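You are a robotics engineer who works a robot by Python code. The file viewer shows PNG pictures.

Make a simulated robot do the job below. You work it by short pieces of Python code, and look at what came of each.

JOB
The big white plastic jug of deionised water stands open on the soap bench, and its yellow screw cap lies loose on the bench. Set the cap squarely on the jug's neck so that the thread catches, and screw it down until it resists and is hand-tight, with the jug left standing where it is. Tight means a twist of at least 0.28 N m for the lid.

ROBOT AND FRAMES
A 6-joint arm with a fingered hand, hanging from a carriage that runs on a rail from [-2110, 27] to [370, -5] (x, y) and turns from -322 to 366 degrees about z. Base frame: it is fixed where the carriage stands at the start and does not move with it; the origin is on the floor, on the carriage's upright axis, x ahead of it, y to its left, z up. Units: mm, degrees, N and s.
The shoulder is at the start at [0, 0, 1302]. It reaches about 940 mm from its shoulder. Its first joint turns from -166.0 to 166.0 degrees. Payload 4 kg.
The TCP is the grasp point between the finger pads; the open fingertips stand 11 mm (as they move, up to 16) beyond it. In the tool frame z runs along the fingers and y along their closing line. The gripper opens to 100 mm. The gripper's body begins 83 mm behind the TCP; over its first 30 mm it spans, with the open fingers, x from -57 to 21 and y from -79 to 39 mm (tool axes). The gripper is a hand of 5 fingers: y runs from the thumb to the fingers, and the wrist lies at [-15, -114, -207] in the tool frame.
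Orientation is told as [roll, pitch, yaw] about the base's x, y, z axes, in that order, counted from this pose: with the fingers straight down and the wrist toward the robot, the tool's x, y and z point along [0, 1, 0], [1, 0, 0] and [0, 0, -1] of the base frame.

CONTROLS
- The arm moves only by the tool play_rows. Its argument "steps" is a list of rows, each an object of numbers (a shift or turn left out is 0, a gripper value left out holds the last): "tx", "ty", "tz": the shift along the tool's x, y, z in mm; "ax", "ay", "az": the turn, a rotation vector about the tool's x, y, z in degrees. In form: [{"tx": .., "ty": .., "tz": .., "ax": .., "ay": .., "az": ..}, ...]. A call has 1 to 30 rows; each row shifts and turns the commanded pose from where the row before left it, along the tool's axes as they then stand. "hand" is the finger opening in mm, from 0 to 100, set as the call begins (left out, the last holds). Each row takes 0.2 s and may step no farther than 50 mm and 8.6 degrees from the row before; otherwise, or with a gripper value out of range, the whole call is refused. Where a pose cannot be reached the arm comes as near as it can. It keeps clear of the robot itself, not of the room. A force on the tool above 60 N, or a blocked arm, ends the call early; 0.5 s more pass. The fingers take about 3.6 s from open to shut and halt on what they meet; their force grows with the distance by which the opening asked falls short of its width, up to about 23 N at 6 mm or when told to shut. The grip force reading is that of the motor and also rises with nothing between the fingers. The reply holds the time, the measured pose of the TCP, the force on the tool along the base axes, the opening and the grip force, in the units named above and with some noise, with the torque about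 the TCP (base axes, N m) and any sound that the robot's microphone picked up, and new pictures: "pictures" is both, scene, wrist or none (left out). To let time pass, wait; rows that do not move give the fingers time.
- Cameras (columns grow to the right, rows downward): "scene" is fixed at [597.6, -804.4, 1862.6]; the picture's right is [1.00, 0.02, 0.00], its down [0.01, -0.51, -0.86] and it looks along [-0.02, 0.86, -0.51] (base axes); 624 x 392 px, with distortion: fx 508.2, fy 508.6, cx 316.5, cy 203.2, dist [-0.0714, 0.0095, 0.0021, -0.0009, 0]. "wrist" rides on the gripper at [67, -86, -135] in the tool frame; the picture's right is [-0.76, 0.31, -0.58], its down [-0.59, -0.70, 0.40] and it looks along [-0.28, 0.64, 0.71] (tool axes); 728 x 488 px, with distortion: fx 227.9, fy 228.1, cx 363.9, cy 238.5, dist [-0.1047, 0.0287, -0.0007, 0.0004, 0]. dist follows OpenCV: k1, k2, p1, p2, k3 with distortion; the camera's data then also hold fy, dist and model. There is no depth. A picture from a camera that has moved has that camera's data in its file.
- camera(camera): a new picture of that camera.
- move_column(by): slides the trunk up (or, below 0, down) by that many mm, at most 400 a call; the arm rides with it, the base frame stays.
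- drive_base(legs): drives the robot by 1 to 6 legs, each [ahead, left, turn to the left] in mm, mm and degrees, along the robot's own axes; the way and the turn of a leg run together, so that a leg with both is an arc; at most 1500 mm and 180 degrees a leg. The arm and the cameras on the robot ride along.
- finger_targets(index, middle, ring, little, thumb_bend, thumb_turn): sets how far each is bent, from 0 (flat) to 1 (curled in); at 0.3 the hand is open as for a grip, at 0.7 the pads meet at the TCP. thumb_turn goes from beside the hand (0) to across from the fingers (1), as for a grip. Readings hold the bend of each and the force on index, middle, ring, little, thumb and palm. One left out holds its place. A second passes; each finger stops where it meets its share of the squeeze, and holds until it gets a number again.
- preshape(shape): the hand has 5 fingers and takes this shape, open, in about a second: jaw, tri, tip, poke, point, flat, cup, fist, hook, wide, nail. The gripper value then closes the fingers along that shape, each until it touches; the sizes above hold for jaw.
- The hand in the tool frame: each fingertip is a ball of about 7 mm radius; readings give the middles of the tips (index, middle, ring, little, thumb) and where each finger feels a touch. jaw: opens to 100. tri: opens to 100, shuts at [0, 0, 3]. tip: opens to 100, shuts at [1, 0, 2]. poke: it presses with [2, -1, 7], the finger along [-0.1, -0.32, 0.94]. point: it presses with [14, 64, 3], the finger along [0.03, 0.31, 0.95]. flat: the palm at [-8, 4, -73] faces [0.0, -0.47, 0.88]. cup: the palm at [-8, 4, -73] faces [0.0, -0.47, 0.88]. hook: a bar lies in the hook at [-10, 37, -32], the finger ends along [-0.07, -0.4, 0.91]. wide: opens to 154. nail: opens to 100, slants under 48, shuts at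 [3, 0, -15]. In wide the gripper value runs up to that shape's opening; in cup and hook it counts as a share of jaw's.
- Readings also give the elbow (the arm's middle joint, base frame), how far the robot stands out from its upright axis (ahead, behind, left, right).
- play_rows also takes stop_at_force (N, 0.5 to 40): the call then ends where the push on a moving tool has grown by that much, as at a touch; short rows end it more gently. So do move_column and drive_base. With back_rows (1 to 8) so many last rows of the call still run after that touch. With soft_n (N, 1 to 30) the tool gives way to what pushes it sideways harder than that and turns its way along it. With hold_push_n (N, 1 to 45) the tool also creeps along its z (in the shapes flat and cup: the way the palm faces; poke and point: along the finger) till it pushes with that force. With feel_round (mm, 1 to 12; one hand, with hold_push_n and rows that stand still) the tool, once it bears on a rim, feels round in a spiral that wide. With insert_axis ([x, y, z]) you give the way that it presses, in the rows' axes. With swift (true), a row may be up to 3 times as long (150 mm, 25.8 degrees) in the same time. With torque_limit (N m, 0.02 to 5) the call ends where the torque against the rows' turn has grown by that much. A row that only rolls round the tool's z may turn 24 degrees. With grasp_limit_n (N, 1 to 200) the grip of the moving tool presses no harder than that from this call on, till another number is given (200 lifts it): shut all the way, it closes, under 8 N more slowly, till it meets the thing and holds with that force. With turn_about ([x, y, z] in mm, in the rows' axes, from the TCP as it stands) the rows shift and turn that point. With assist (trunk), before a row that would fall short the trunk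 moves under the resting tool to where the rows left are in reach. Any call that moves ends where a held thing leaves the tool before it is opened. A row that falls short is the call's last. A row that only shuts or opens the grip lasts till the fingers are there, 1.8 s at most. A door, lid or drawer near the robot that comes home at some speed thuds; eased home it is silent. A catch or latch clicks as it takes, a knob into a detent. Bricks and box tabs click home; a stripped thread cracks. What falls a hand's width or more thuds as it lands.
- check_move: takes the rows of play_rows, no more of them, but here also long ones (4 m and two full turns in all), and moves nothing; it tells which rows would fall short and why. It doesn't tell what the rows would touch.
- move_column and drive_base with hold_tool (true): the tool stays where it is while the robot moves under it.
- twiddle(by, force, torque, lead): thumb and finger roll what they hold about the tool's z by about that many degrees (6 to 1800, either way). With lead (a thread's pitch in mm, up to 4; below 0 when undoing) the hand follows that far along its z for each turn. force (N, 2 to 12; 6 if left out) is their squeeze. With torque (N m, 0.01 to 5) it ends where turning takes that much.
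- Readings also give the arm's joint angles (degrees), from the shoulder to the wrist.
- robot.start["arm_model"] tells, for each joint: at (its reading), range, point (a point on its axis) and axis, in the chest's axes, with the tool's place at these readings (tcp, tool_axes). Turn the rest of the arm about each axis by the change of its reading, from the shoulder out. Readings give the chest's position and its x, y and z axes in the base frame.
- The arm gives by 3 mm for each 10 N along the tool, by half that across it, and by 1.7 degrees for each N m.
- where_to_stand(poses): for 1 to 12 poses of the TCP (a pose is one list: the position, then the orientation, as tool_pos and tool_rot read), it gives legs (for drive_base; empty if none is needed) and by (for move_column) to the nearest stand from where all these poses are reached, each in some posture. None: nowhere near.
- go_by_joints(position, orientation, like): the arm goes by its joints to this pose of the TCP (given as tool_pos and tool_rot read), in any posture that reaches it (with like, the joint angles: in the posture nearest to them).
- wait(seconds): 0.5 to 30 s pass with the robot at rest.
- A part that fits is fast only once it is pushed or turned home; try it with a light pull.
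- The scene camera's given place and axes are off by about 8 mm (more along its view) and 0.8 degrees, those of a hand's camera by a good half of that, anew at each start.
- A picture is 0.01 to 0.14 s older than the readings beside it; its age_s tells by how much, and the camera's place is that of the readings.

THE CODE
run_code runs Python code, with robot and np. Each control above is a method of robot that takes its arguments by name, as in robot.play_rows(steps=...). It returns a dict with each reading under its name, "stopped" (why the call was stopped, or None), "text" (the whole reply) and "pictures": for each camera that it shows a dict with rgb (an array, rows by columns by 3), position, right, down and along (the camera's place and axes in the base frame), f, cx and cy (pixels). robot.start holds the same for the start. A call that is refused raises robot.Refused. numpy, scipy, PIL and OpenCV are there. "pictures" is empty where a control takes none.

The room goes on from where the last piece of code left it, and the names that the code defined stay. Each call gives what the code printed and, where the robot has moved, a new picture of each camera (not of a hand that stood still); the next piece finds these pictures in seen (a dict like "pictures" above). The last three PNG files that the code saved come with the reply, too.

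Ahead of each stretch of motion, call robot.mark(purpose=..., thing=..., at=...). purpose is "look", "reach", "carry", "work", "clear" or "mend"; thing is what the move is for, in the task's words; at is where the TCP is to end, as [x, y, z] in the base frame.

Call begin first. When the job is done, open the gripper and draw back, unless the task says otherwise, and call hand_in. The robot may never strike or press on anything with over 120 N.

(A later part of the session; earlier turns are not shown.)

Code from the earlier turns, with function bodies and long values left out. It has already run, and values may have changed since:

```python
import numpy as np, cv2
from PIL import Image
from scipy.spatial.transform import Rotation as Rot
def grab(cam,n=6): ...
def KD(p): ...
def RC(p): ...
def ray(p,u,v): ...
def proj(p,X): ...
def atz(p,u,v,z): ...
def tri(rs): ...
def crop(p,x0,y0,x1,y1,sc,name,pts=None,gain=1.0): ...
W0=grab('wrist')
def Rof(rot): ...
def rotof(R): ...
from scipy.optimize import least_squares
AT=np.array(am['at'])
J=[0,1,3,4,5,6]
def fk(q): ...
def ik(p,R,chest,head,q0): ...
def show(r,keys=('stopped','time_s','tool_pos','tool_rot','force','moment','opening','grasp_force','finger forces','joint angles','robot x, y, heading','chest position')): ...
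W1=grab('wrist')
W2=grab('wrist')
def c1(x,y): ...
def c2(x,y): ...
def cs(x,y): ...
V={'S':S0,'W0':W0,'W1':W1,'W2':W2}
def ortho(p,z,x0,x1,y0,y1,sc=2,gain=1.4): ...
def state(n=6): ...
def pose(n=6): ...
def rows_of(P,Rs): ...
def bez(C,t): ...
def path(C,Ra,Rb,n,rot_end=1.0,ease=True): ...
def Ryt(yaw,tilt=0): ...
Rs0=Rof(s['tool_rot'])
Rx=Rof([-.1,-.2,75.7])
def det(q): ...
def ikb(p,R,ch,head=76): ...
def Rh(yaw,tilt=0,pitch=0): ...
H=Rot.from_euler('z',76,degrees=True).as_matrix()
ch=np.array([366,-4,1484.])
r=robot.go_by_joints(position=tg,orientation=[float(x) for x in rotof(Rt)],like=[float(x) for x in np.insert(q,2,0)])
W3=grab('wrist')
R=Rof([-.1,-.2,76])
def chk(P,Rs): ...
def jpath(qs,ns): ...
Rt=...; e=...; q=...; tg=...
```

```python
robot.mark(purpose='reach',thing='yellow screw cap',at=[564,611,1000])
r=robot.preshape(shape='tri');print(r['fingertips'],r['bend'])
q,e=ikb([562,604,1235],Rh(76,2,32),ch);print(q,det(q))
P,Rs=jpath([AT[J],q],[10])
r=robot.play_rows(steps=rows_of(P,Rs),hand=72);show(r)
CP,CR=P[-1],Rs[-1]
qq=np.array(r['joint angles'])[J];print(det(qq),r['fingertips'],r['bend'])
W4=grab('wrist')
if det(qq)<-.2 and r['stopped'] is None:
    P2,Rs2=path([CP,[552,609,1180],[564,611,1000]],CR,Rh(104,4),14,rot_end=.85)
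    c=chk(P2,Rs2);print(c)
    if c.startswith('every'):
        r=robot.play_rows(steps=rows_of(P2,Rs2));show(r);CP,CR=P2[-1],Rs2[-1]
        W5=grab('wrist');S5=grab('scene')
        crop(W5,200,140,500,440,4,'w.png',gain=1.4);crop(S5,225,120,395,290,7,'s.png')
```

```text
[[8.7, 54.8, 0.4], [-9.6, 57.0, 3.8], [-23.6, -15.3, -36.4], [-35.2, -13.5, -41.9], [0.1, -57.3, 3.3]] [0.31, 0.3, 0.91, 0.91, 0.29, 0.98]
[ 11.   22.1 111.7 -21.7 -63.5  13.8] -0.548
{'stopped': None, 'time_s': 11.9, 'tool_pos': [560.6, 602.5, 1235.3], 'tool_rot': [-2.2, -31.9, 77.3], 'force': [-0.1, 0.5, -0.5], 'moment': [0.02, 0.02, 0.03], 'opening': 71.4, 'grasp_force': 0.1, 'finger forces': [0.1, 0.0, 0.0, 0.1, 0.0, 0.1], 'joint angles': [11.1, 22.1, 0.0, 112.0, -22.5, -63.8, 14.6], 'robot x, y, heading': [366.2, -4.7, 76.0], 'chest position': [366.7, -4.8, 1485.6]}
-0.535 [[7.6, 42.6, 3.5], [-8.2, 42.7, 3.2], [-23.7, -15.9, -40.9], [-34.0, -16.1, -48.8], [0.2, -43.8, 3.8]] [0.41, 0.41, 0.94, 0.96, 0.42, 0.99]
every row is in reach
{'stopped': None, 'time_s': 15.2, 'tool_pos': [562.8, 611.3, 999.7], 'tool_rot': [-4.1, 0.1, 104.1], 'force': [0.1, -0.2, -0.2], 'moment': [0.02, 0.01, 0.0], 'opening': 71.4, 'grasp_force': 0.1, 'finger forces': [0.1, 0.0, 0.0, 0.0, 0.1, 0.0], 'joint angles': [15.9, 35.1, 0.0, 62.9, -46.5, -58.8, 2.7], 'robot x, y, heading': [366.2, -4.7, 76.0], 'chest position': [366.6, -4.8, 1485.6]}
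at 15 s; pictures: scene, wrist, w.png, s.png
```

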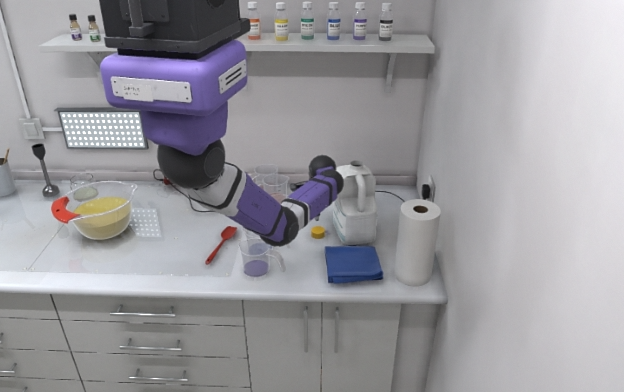

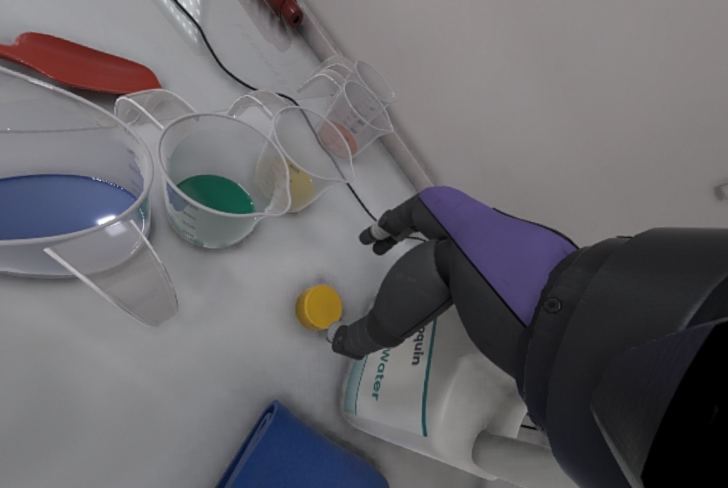

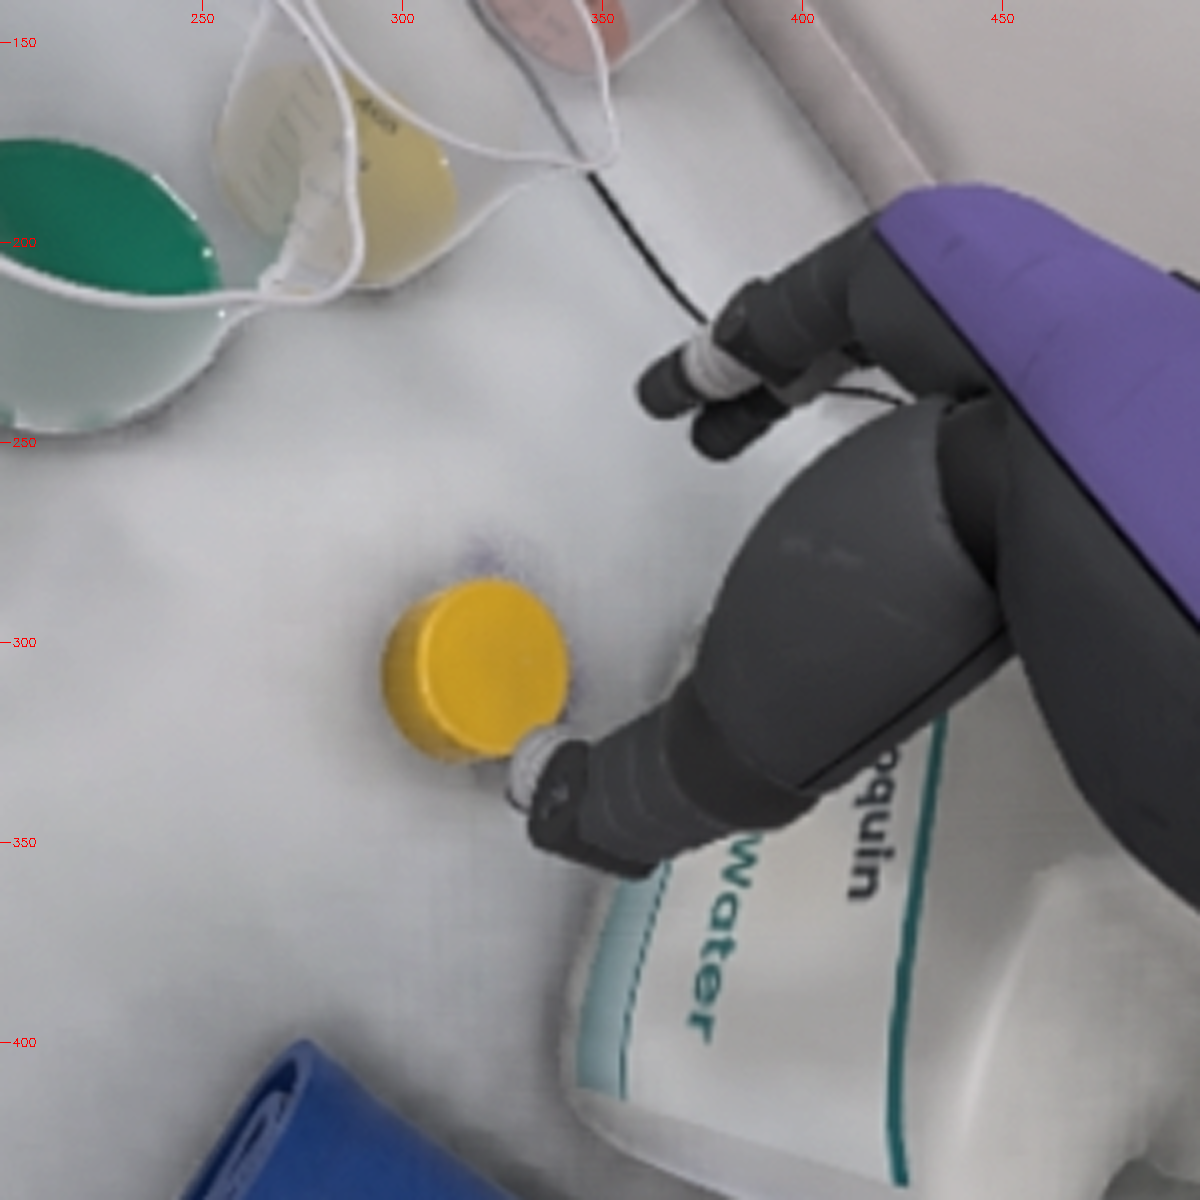

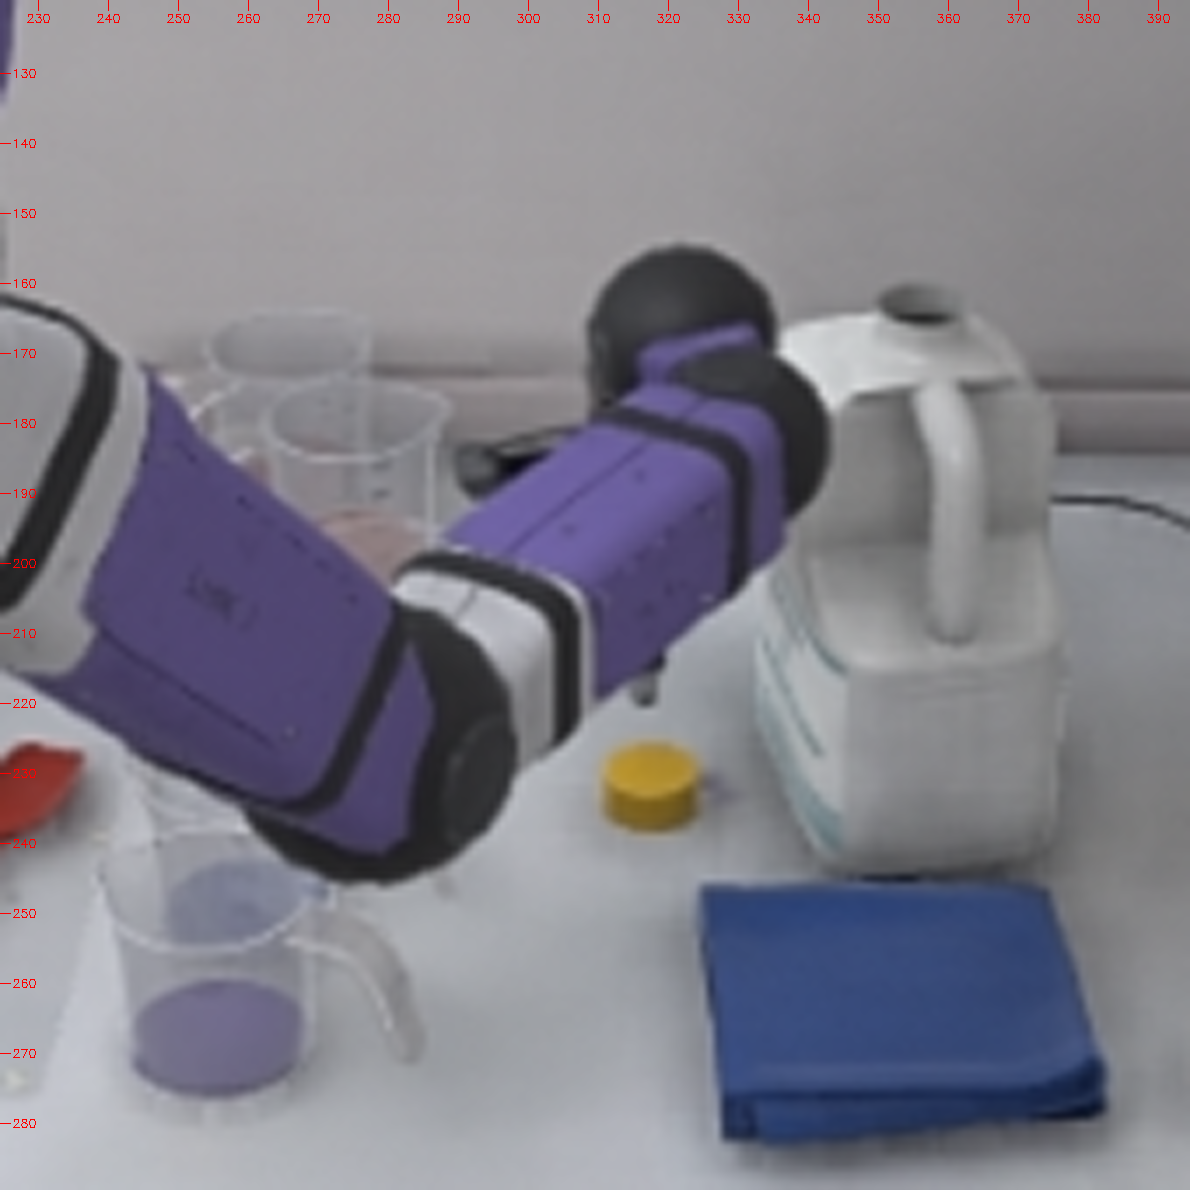

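```python
print(r['fingertips'])
from scipy import ndimage as ndi
def cap_edge(p,c,rmax,n=72):
    im=p['rgb'].astype(float)
    Y=(im[...,0]+im[...,1])/2-im[...,2];L=im.max(2)
    out=[]
    for a in np.linspace(0,2*np.pi,n,endpoint=False):
        t=np.arange(0,rmax,.1);x=c[0]+t*np.cos(a);y=c[1]+t*np.sin(a)
        v=ndi.map_coordinates(Y,[y,x],order=1);l=ndi.map_coordinates(L,[y,x],order=1)
        k=np.where(v<25)[0]
        if not len(k) or k[0]<30:continue
        k=k[0];ins=v[k-28];o=v[min(k+15,len(v)-1)]
        if l[k:min(k+25,len(v))].min()<70:continue
        th=(ins+o)/2;kk=k-28+np.where(v[k-28:]<th)[0][0]
        out.append((x[kk],y[kk]))
    return np.array(out)
def adj(p,c):
    q=dict(p);Rc=RC(p);q['position']=p['position']+Rc@c[3:6]
    M=Rc@Rot.from_rotvec(np.radians(c[:3])).as_matrix();q['right'],q['down'],q['along']=M.T;return q
A=np.linspace(0,2*np.pi,90,endpoint=False)
def circ(c,r,Rm=np.eye(3)):return np.array(c)+np.c_[r*np.cos(A),r*np.sin(A),0*A]@Rm.T
from scipy.spatial import ConvexHull
def hull_d(uv,pts):
    eq=ConvexHull(uv).equations;return (pts@eq[:,:2].T+eq[:,2]).max(1)
def capmodel(c,r,h,Rm=np.eye(3)):
    c=np.array(c);z=Rm[:,2]
    return np.r_[circ(c,r-1.2,Rm),circ(c-1.2*z,r,Rm),circ(c-h*z,r,Rm)]
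V.update(W3=W3,W4=W4,W5=W5)
E={}
for n in('S','W1','W2','W3','W4','W5'):
    c=proj(V[n],[577,614,915])[0];E[n]=cap_edge(V[n],c,45);print(n,c,len(E[n]))
t=[]
for n in('W3','W4'):
    t.append(cv2.resize(np.clip(V[n]['rgb']*1.4,0,255).astype(np.uint8),None,fx=2,fy=2,interpolation=cv2.INTER_CUBIC))
Image.fromarray(t[1]).save('w4.png')
crop(W3,170,200,430,470,5,'w3.png',gain=1.4)
crop(W5,270,260,370,350,12,'w5.png',gain=1.4,pts=E['W5'])
```

```text
[[7.6, 42.6, 3.5], [-8.2, 42.7, 3.2], [-23.7, -15.9, -40.9], [-34.0, -16.1, -48.8], [0.2, -43.8, 3.8]]
S [318.3 233.1] 72
W1 [269.4 301.9] 72
W2 [227.6 288.8] 71
W3 [224.7 295.2] 72
W4 [204.6 433.8] 72
W5 [321.9 307.5] 68
at 15 s; pictures: w4.png, w3.png, w5.png
```

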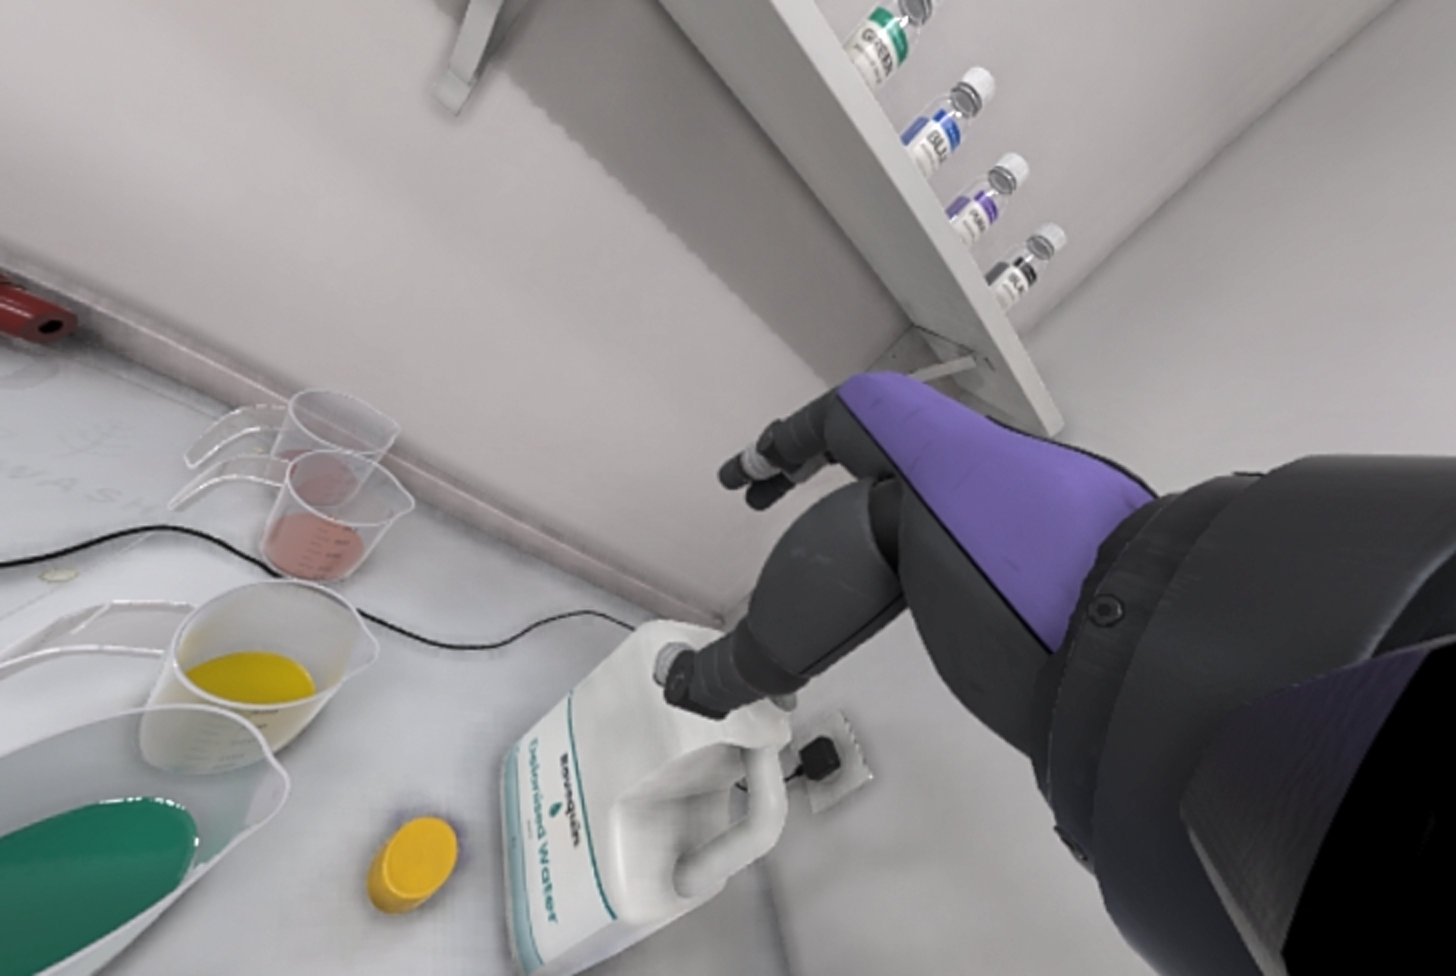

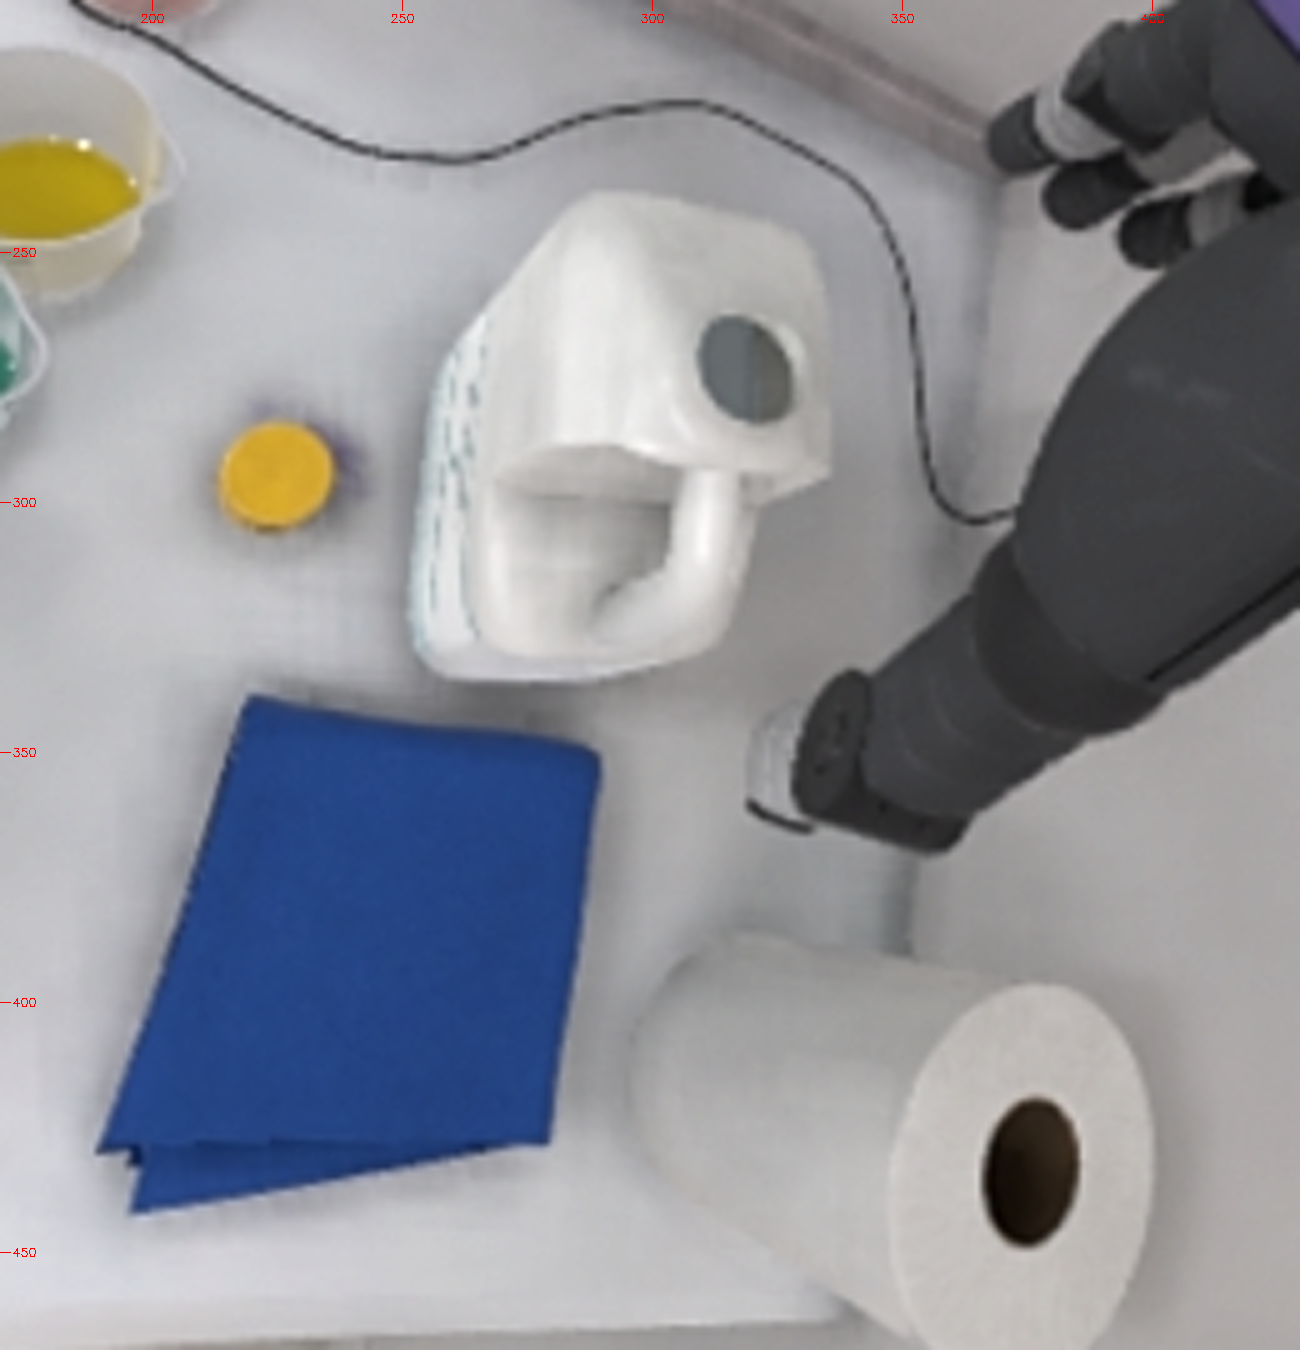

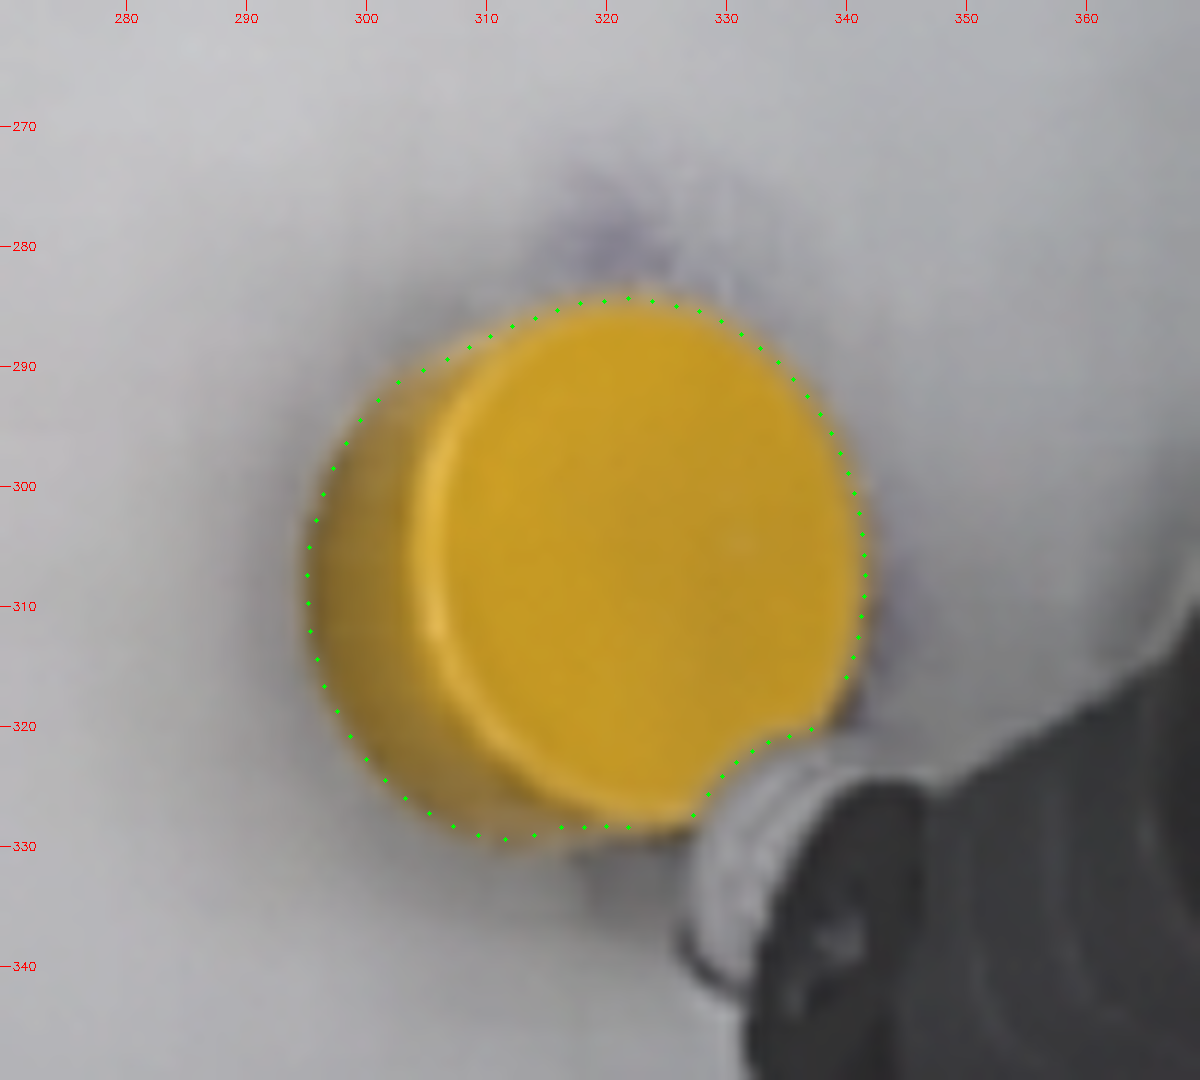

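```python
e=E['W5'];E['W5']=e[~((e[:,0]>325)&(e[:,1]>318))]
def dark_edge(p,c,rad,n=48,win=3,sel=None):
    L=p['rgb'].astype(float).mean(2);cc=proj(p,c)[0];out=[]
    for a in np.linspace(0,2*np.pi,n,endpoint=False):
        u=proj(p,np.array(c)+rad*np.array([np.cos(a),np.sin(a),0]))[0];d=(u-cc)/np.linalg.norm(u-cc)
        t=np.arange(-win,win,.1);v=ndi.map_coordinates(L,[u[1]+t*d[1],u[0]+t*d[0]],order=3)
        g=np.gradient(v)*10;k=g.argmax()
        if g[k]>8 and 0<k<len(t)-1:out.append(u+t[k]*d)
    return np.array(out)
def c3(x,y):return (170+x/5-.5,200+y/5-.5)
def c4(x,y):return (x/2-.5,y/2-.5)
NE={'W2':dark_edge(W2,atz(W2,*c2(1034,413),1160),18),'W3':dark_edge(W3,atz(W3,*c3(745,369),1160),18)}
obs={
'roll':{'S':cs(1335,485),'W1':c1(1208,1103),'W2':(402,443.5),'W3':c3(1031,1172)},
'clothBL':{'S':cs(666,745),'W1':c1(340,634),'W2':c2(465,785),'W3':c3(250,695),'W5':(200+304/4-.5,140+1038/4-.5)},
'clothFR':{'S':cs(1062,905),'W1':c1(660,1084),'W2':c2(801,1283),'W3':c3(550,1144)},
'clothFL':{'S':cs(688,953),'W1':c1(231,1103),'W2':c2(298,1299),'W3':c3(97,1152)},
'clothFL2':{'S':cs(725,1003),'W1':c1(271,1163),'W3':c3(131,1214)},
'cab':{'S':(400.8,303.2),'W0':(114,106)},
'jugcorner':{'S':cs(770,413),'W1':c1(622,418),'W2':c2(742,545),'W3':c3(495,478)},
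}
del obs['cab']
M5=Rof(r['tool_rot']);HE_R=np.mean([Rs0.T@RC(W0),Rx.T@RC(W1),R.T@RC(W2),M5.T@RC(W5)],0);HE_t=np.array([67,-86,-134.7])
WT=dict(W5);WT['position']=HE_t;WT['right'],WT['down'],WT['along']=HE_R.T
TIP=[([7.6,42.6,3.5],(366.3,237.3)),([-8.2,42.7,3.2],(379.5,247.8))]
print([proj(WT,a)[0] for a,b in TIP])
def BA(verbose=True):
    names=sorted(set(E)|set(NE)|{n for o in obs.values() for n in o});wn=[n for n in names if n!='S']
    X0=[tri([ray(V[n],*uv) for n,uv in o.items()])[0] for o in obs.values()]
    x0=np.r_[np.zeros(12),577,614,922,23,21,692,633,1160,18,np.zeros(6*len(wn)),np.ravel(X0)]
    def cams(x):
        C={'S':adj(V['S'],x[6:12])}
        for i,n in enumerate(wn):C[n]=adj(V[n],x[:6]+x[21+6*i:27+6*i])
        return C
    def f(x,pr=False):
        C=cams(x);o=[x[:3]/.4,x[3:6]/[3,3,4],x[6:9]/.6,x[9:12]/[6,6,12]]
        o.append((x[21:21+6*len(wn)].reshape(-1,6)/[.06,.06,.06,.5,.5,.5]).ravel())
        m=capmodel(x[12:15],x[15],x[16])
        for n,e in E.items():
            d=hull_d(proj(C[n],m),e);o.append(d/1.0)
            if pr:print('cap',n,d.mean().round(2),d.std().round(2))
        for n,e in NE.items():
            d=hull_d(proj(C[n],circ(x[17:20],x[20])),e);o.append(d/.8)
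            if pr:print('neck',n,d.mean().round(2),d.std().round(2))
        o.append((proj(C['S'],x[17:20])[0]-cs(886,164))/.4)
        Xs=x[21+6*len(wn):].reshape(-1,3)
        for X,(k,ob) in zip(Xs,obs.items()):
            d=np.array([proj(C[n],X)[0]-uv for n,uv in ob.items()]);o.append(d.ravel()/.6)
            if pr:print(k,X,np.abs(d).max().round(2))
        for a,b in TIP:o.append((proj(adj(WT,x[:6]),a)[0]-b)/1.5)
        return np.concatenate(o)
    s_=least_squares(f,x0,loss='soft_l1',f_scale=1.5);x=s_.x;f(x,verbose)
    sd=np.sqrt(np.diag(np.linalg.inv(s_.jac.T@s_.jac)))
    with np.printoptions(precision=2):
        print('wrist',x[:6],sd[:6]);print('scene',x[6:12]);print('cap',x[12:17],sd[12:17]);print('neck',x[17:21],sd[17:21])
    return x
xb=BA()
def toolpose(w):
    Rm=RC(w)@RC(WT).T;return w['position']-Rm@HE_t,Rm
print(toolpose(W5)[0],rotof(toolpose(W5)[1]),CP,rotof(CR))
```

```text
[array([369.4, 238.1]), array([383. , 248.4])]
cap S -0.18 0.15
cap W1 -0.1 0.18
cap W2 -0.15 0.18
cap W3 -0.16 0.22
cap W4 0.25 0.2
cap W5 0.04 0.18
neck W2 -0.11 0.95
neck W3 0.14 0.66
roll [ 864.4  408.1 1130.1] 0.44
clothBL [601.1 522.1 912.4] 1.33
clothFR [767.3 378.1 941.6] 0.44
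clothFL [610.7 366.3 921.5] 1.33
clothFL2 [629.7 347.4 912.5] 0.64
jugcorner [ 647.2  602.8 1046.5] 0.55
wrist [-0.21  0.27 -0.04  1.13  0.16 -9.6 ] [0.18 0.17 0.2  1.12 1.22 2.  ]
scene [-0.18  0.16 -0.48 -2.06  4.01  7.59]
cap [578.1  610.99 923.35  22.49  22.51] [1.31 1.96 2.33 0.18 0.87]
neck [ 694.23  632.97 1156.75   18.01] [1.8  1.99 2.99 0.24]
[563.2 611.  999. ] [ -4.1   0.1 104. ] [ 564.  611. 1000.] [ -4.   0. 104.]
at 15 s; pictures: none, as the robot has not moved
```

```python
def now():
    w=robot.camera(camera='wrist')['pictures']['wrist'];return toolpose(w)
tg=np.array([578.1,611.2,918.0])
robot.mark(purpose='reach',thing='yellow screw cap',at=tg.tolist())
p0=np.array([563.1,611.1,999.4]);R0_=Rof([-4.1,.1,104.05])
P,Rs=path([p0,[577,611,965],tg],R0_,Rh(104,3),7)
r=robot.play_rows(steps=rows_of(P,Rs),hand=64);show(r);print(r['fingertips'])
W6=grab('wrist');print(now()[0],rotof(now()[1]))
C6=adj(W6,xb[:6]);pp,RR=now()
crop(W6,290,210,430,360,8,'w.png',gain=1.4,pts=np.r_[proj(C6,capmodel(xb[12:15],xb[15],xb[16])[90::2]),proj(C6,np.array(r['fingertips'])[[0,1,4]]@RR.T+pp)])
```

```text
{'stopped': None, 'time_s': 16.9, 'tool_pos': [578.3, 611.1, 918.8], 'tool_rot': [-3.0, -0.1, 104.2], 'force': [0.0, 0.9, 0.2], 'moment': [-0.03, -0.04, -0.01], 'opening': 65.8, 'grasp_force': 0.1, 'finger forces': [0.0, 0.0, 0.2, 0.1, 0.0, 0.1], 'joint angles': [16.4, 37.1, 0.0, 44.3, -34.3, -45.9, -13.2], 'robot x, y, heading': [366.2, -4.7, 76.0], 'chest position': [366.6, -4.7, 1485.6]}
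[[8.5, 38.4, 4.2], [-8.4, 39.2, 4.2], [-24.2, -16.7, -41.2], [-34.0, -16.1, -48.8], [-0.3, -39.0, 2.6]]
[579.  610.  918.3] [ -3.1  -0.2 104.2]
at 17 s; pictures: scene, wrist, w.png
```

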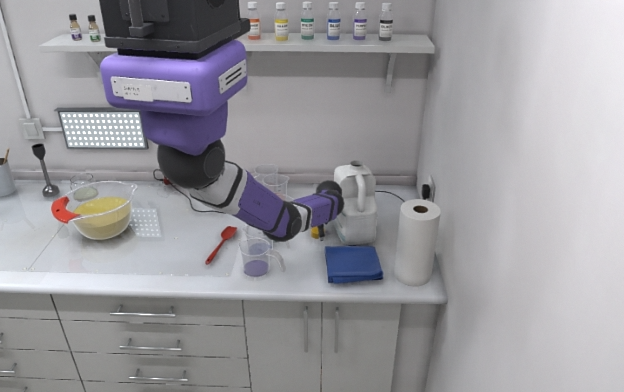

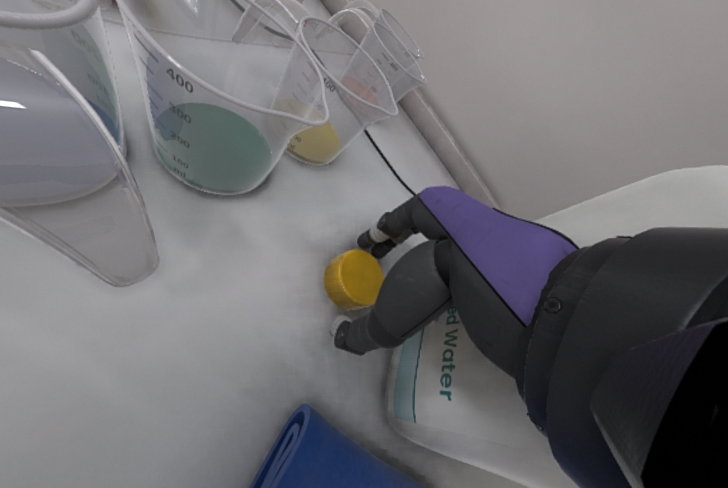

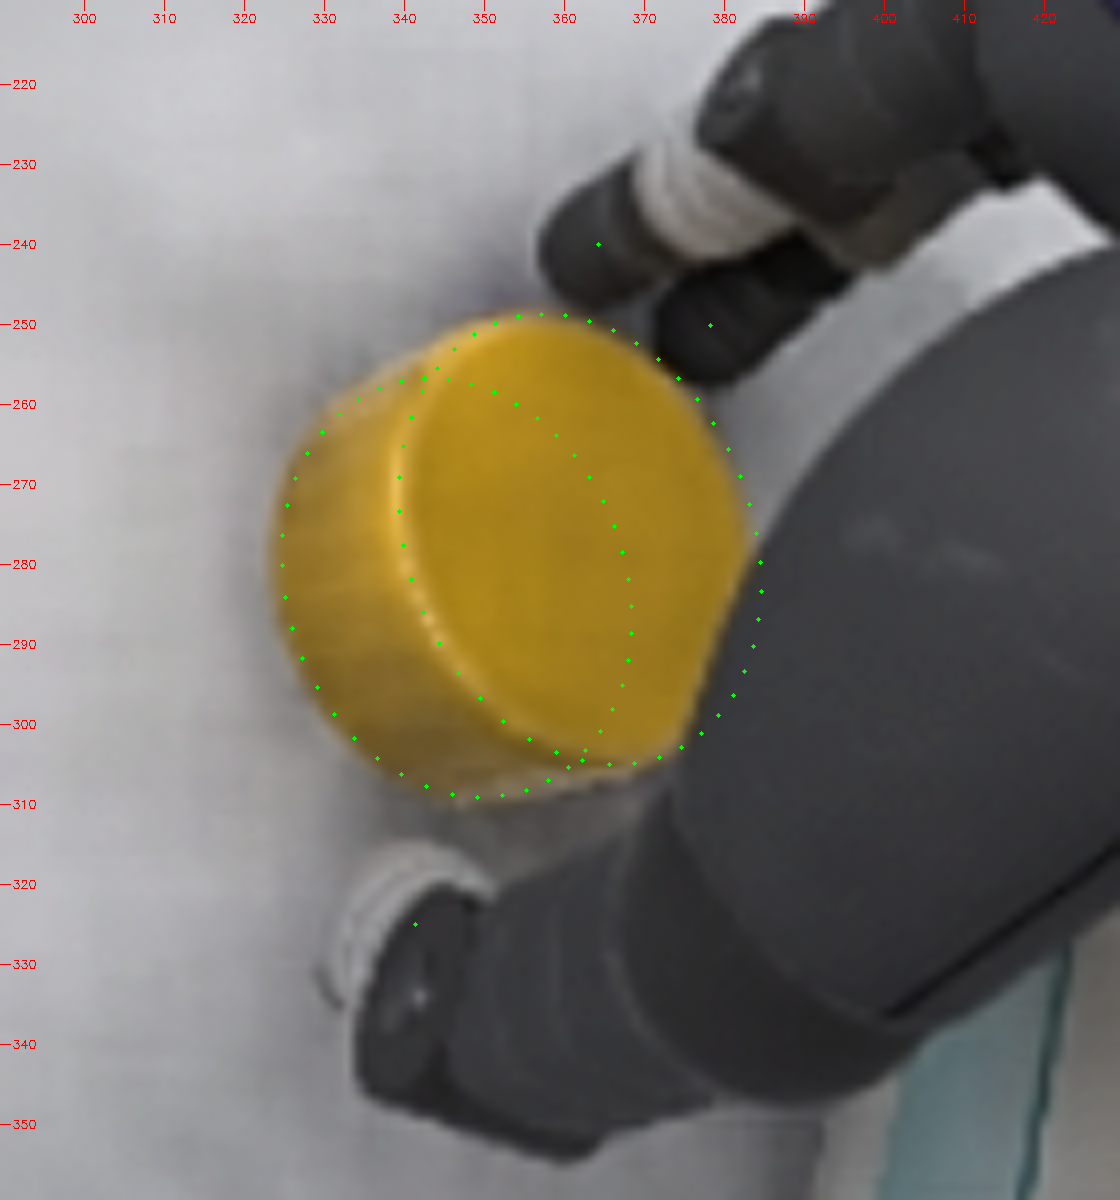

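```python
Z={'tx':0}
r=robot.play_rows(steps=[Z,Z],hand=0,grasp_limit_n=15);print(r['text'])
W7=grab('wrist');pp,RR=now();C7=adj(W7,xb[:6])
crop(W7,290,210,430,360,8,'w.png',gain=1.4,pts=np.r_[proj(C7,capmodel(xb[12:15],xb[15],xb[16])[90::2]),proj(C7,np.array(r['fingertips'])[[0,1,4]]@RR.T+pp)])
```

```text
time_s: 20.5
tool_pos: [578.3, 610.7, 918.3]
tool_rot: [-3.1, -0.1, 104.0]
force: [0.4, 0.1, 0.2]
mean force: [-0.15, -0.03, 0.05]
moment: [0.01, 0.02, -0.02]
opening: 36.4
grasp_force: 15.0
shape: tri
bend: [0.56, 0.58, 0.99, 1.0, 0.54, 1.0]
finger forces: [7.9, 7.2, 0.1, 0.0, 14.9, 0.1]
fingertips: [[8.8, 23.6, 3.7], [-9.8, 21.8, 3.3], [-22.8, -18.9, -49.2], [-31.6, -18.3, -58.5], [1.0, -32.4, 3.2]]
touch: [[8.0, 18.6, 3.9], [-6.5, 18.3, 2.9], -, -, [0.9, -26.8, 2.5]]
joint angles: [16.4, 37.0, 0.0, 44.3, -34.3, -45.9, -13.2]
elbow: [494.0, 213.5, 1210.1]
joints allow a turn about the tool's z of: [80.0, -10.0]
trunk travel left (down, up): [-597.0, 3.0]
robot x, y, heading: [366.2, -4.7, 76.0]
stands out: [705.0, 95.0, 119.0, 189.0]
chest position: [366.6, -4.8, 1485.5]
chest axes: [[0.2417, 0.9704, 0.0], [-0.9704, 0.2417, 0.0], [0.0, 0.0, 1.0]]
at 20 s; pictures: scene, wrist, w.png
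```

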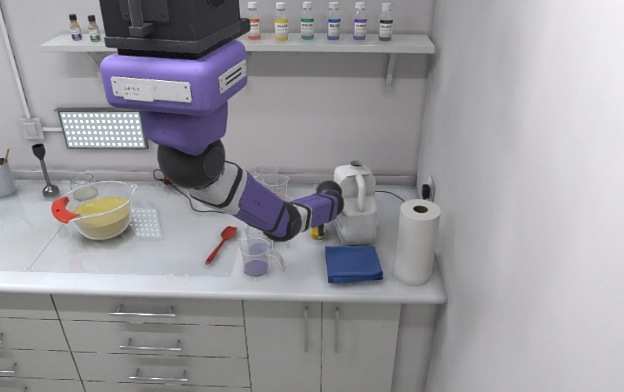

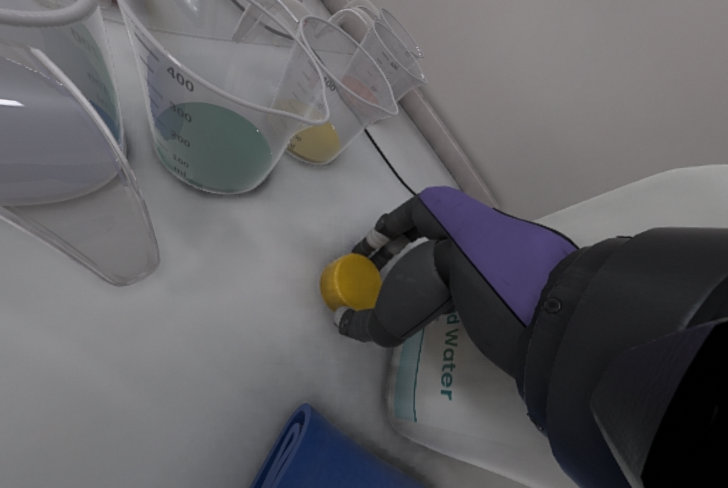

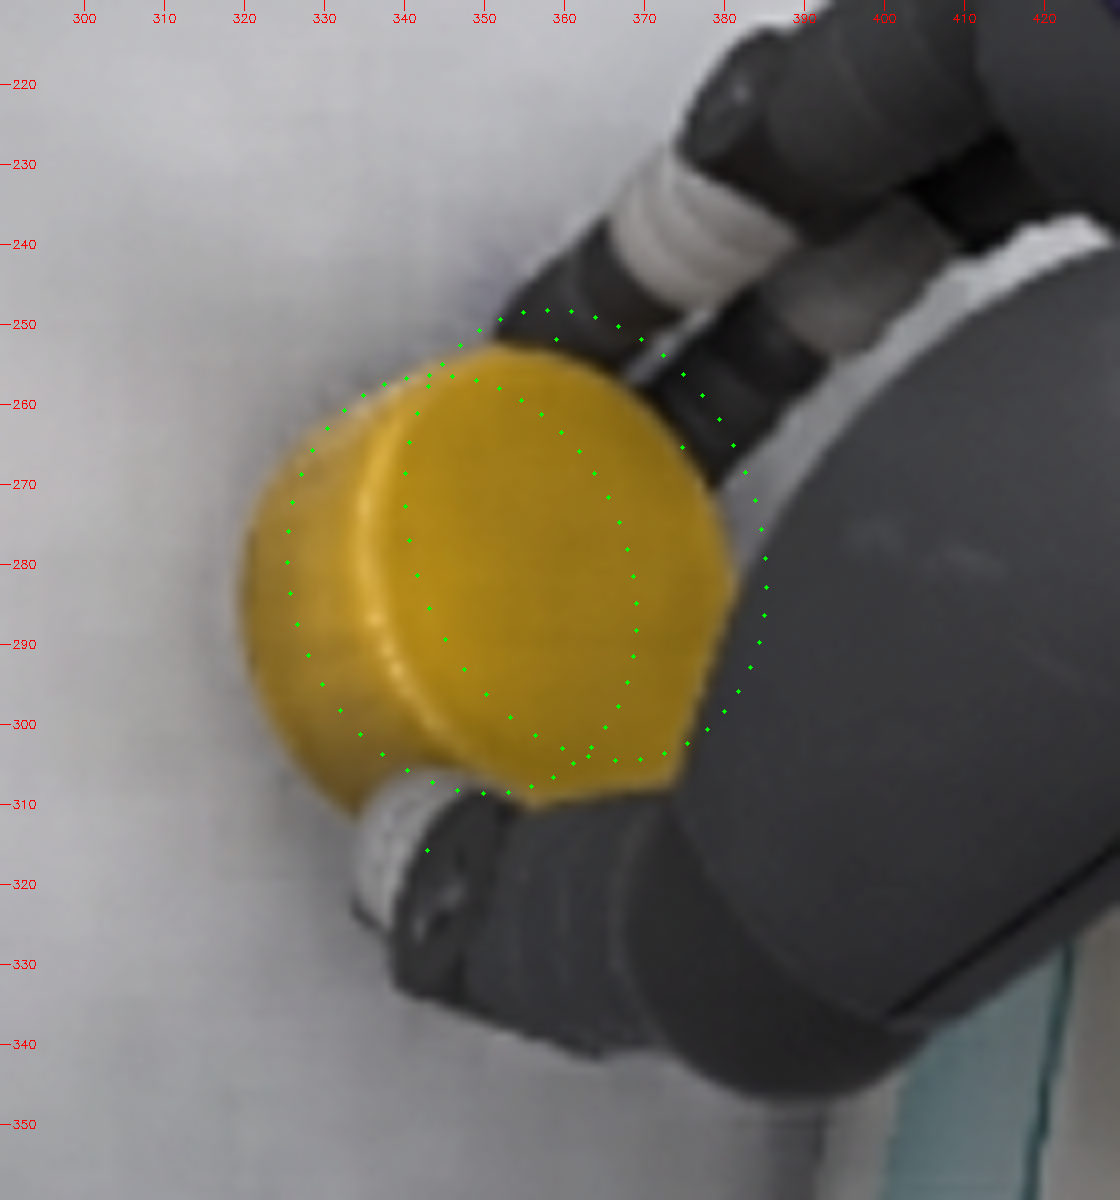

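```python
from scipy.interpolate import CubicSpline
p0=np.array([578.3,610.8,918.4]);Rg=Rof([-3.05,-.1,104.1])
tg=np.array([696,636,1230.])
P,_=path([p0,[570,609,1050],[545,610,1230],[600,622,1245],tg],Rg,Rg,18)
u=np.r_[0,np.cumsum(np.linalg.norm(np.diff(P,axis=0),axis=1))];u/=u[-1]
def ss(x):x=np.clip(x,0,1);return 3*x*x-2*x**3
def RZ(a):return Rot.from_euler('z',a,degrees=True).as_matrix()
Rs=[RZ(-6*ss((x-.25)/.4))@Rg@Rot.from_euler('x',-16*ss((x-.25)/.38)*(1-ss((x-.66)/.34)),degrees=True).as_matrix() for x in u]
ch=np.array([366.5,-4.7,1485.5]);q=np.array(r['joint angles'])[J]
for a,b in zip(P,Rs):
    q,e,pts=ik(a,b,ch,76,q);print(a,rotof(b),q,round(e,1),det(q))
print(chk(P,Rs))
```

```text
[578.3 610.8 918.4] [ -3.1  -0.1 104.1] [ 16.2  37.3  43.6 -33.9 -45.5 -13.5] 0.0 -0.892
[577.6 610.7 929.6] [ -3.1  -0.1 104.1] [ 16.3  36.7  46.7 -35.5 -47.6 -11.4] 0.0 -0.931
[576.5 610.5 944.8] [ -3.1  -0.1 104.1] [ 16.5  36.1  50.5 -37.9 -50.2  -8.5] 0.0 -0.962
[575.1 610.3 963.4] [ -3.1  -0.1 104.1] [ 16.7  35.9  54.4 -41.  -53.   -4.7] 0.0 -0.978
[573.5 610.2 985.1] [ -3.1  -0.1 104.1] [ 17.   36.   58.2 -45.1 -55.9  -0.1] 0.0 -0.977
[ 571.8  610.2 1009.3] [ -3.1  -0.1 104.1] [ 17.3  36.8  61.5 -50.1 -58.6   5.5] 0.0 -0.963
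[ 570.2  610.3 1035.5] [ -3.1  -0.6 104. ] [ 17.8  37.8  64.7 -56.  -60.6  12. ] 0.0 -0.951
[ 569.   610.6 1063.2] [ -3.1  -3.2 103.2] [ 18.7  37.8  69.3 -61.6 -60.5  18.9] 0.0 -0.972
[ 568.7  611.1 1092. ] [ -3.1  -7.4 102. ] [ 19.7  37.1  74.9 -65.6 -58.9  24.8] 0.0 -1.005
[ 569.6  611.9 1121.2] [ -3.1 -11.8 100.6] [ 20.8  36.4  80.3 -68.  -57.   29.5] 0.0 -1.033
[ 572.7  613.2 1150.2] [ -3.2 -15.1  99.5] [ 21.7  36.9  84.  -70.3 -55.9  33.9] 0.0 -1.044
[ 579.1  615.1 1178.2] [ -3.2 -16.1  99. ] [ 22.4  39.6  84.8 -74.5 -56.1  39.2] 0.0 -1.042
[ 590.5  617.9 1203.2] [ -3.2 -15.1  98.9] [ 23.2  44.3  82.4 -79.8 -56.9  44.3] 0.0 -1.044
[ 608.5  621.6 1221.8] [ -3.1 -11.8  98.7] [ 23.7  50.5  75.8 -84.  -58.8  47.3] 0.9 -1.038
[ 630.4  625.6 1231.1] [-3.1 -7.7 98.5] [ 24.2  56.3  66.5 -84.  -61.   45.3] 3.7 -1.026
[ 651.6  629.2 1233.7] [-3.1 -4.1 98.3] [ 24.8  61.2  57.9 -83.3 -62.9  42.4] 0.0 -0.995
[ 670.1  632.1 1233.2] [-3.1 -1.6 98.2] [ 25.3  64.5  50.4 -79.2 -64.   36.6] 0.0 -0.961
[ 685.   634.4 1231.6] [-3.1 -0.4 98.1] [ 25.8  66.7  45.1 -75.  -64.1  31.1] 0.0 -0.93
[ 696.  636. 1230.] [-3.  -0.1 98.1] [ 26.3  67.8  41.9 -71.8 -63.6  26.9] 0.0 -0.907
would fall short: row 14 (row 14: joint 4 at its end (1 is at the shoulder); short by 26.0 mm and 4.0 degrees; another posture of the arm reaches the last pose; with assist the robot looks for a place from which the rows are in reach)
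at 20 s; pictures: scene, wrist
```

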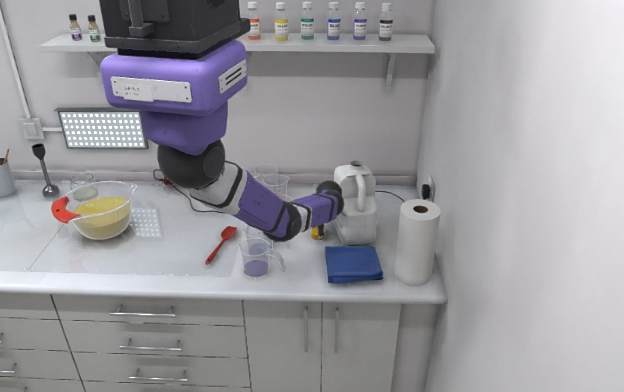

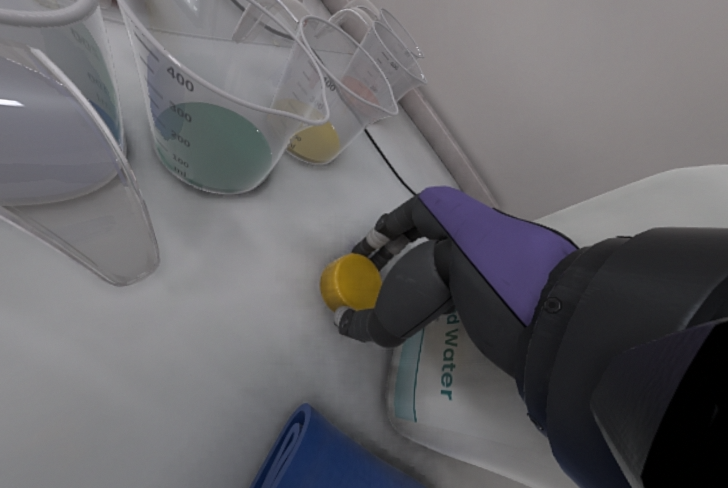

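```python
tg=np.array([697,636,1226.])
P,_=path([p0,[568,608,1050],[545,610,1220],[600,622,1235],tg],Rg,Rg,18)
u=np.r_[0,np.cumsum(np.linalg.norm(np.diff(P,axis=0),axis=1))];u/=u[-1]
Rs=[RZ(-6*ss((x-.25)/.4))@Rg@Rot.from_euler('x',-22*ss((x-.27)/.42)*(1-ss((x-.72)/.28)),degrees=True).as_matrix() for x in u]
c=chk(P,Rs);print(c)
if c.startswith('every'):
    robot.mark(purpose='carry',thing='yellow screw cap',at=tg.tolist())
    r=robot.play_rows(steps=rows_of(P,Rs));print(r['text'])
    W8=grab('wrist');S8=grab('scene');pp,RR=now();C8=adj(W8,xb[:6])
    crop(W8,260,220,420,360,8,'w.png',gain=1.4,pts=proj(C8,circ(xb[17:20],xb[20])[::3]))
    crop(S8,325,120,395,200,14,'s.png',pts=proj(adj(S8,xb[6:12]),circ(xb[17:20],xb[20])[::6]))
```

```text
every row is in reach
time_s: 24.6
tool_pos: [697.3, 636.1, 1228.6]
tool_rot: [-2.7, -0.1, 98.1]
force: [-1.3, -0.4, 0.7]
moment: [-0.02, -0.01, 0.0]
opening: 35.5
grasp_force: 14.4
shape: tri
bend: [0.56, 0.58, 1.0, 1.0, 0.54, 1.0]
finger forces: [8.0, 7.1, 0.0, 0.0, 15.0, 0.1]
fingertips: [[8.9, 22.4, 4.5], [-9.8, 21.8, 3.3], [-22.3, -18.6, -53.9], [-31.9, -16.9, -62.5], [1.0, -32.4, 3.2]]
touch: [[8.2, 19.0, 4.7], [-6.9, 18.6, 3.5], -, -, [0.7, -27.1, 3.2]]
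joint angles: [26.5, 67.9, 0.0, 41.2, -71.4, -63.2, 26.3]
elbow: [598.4, 271.2, 1378.5]
joints allow a turn about the tool's z of: [30.0, -10.0]
trunk travel left (down, up): [-597.0, 3.0]
robot x, y, heading: [366.2, -4.7, 76.0]
stands out: [760.0, 95.0, 119.0, 329.0]
chest position: [366.6, -4.8, 1485.5]
chest axes: [[0.2416, 0.9704, 0.0], [-0.9704, 0.2416, 0.0], [0.0, 0.0, 1.0]]
at 25 s; pictures: scene, wrist, w.png, s.png
```

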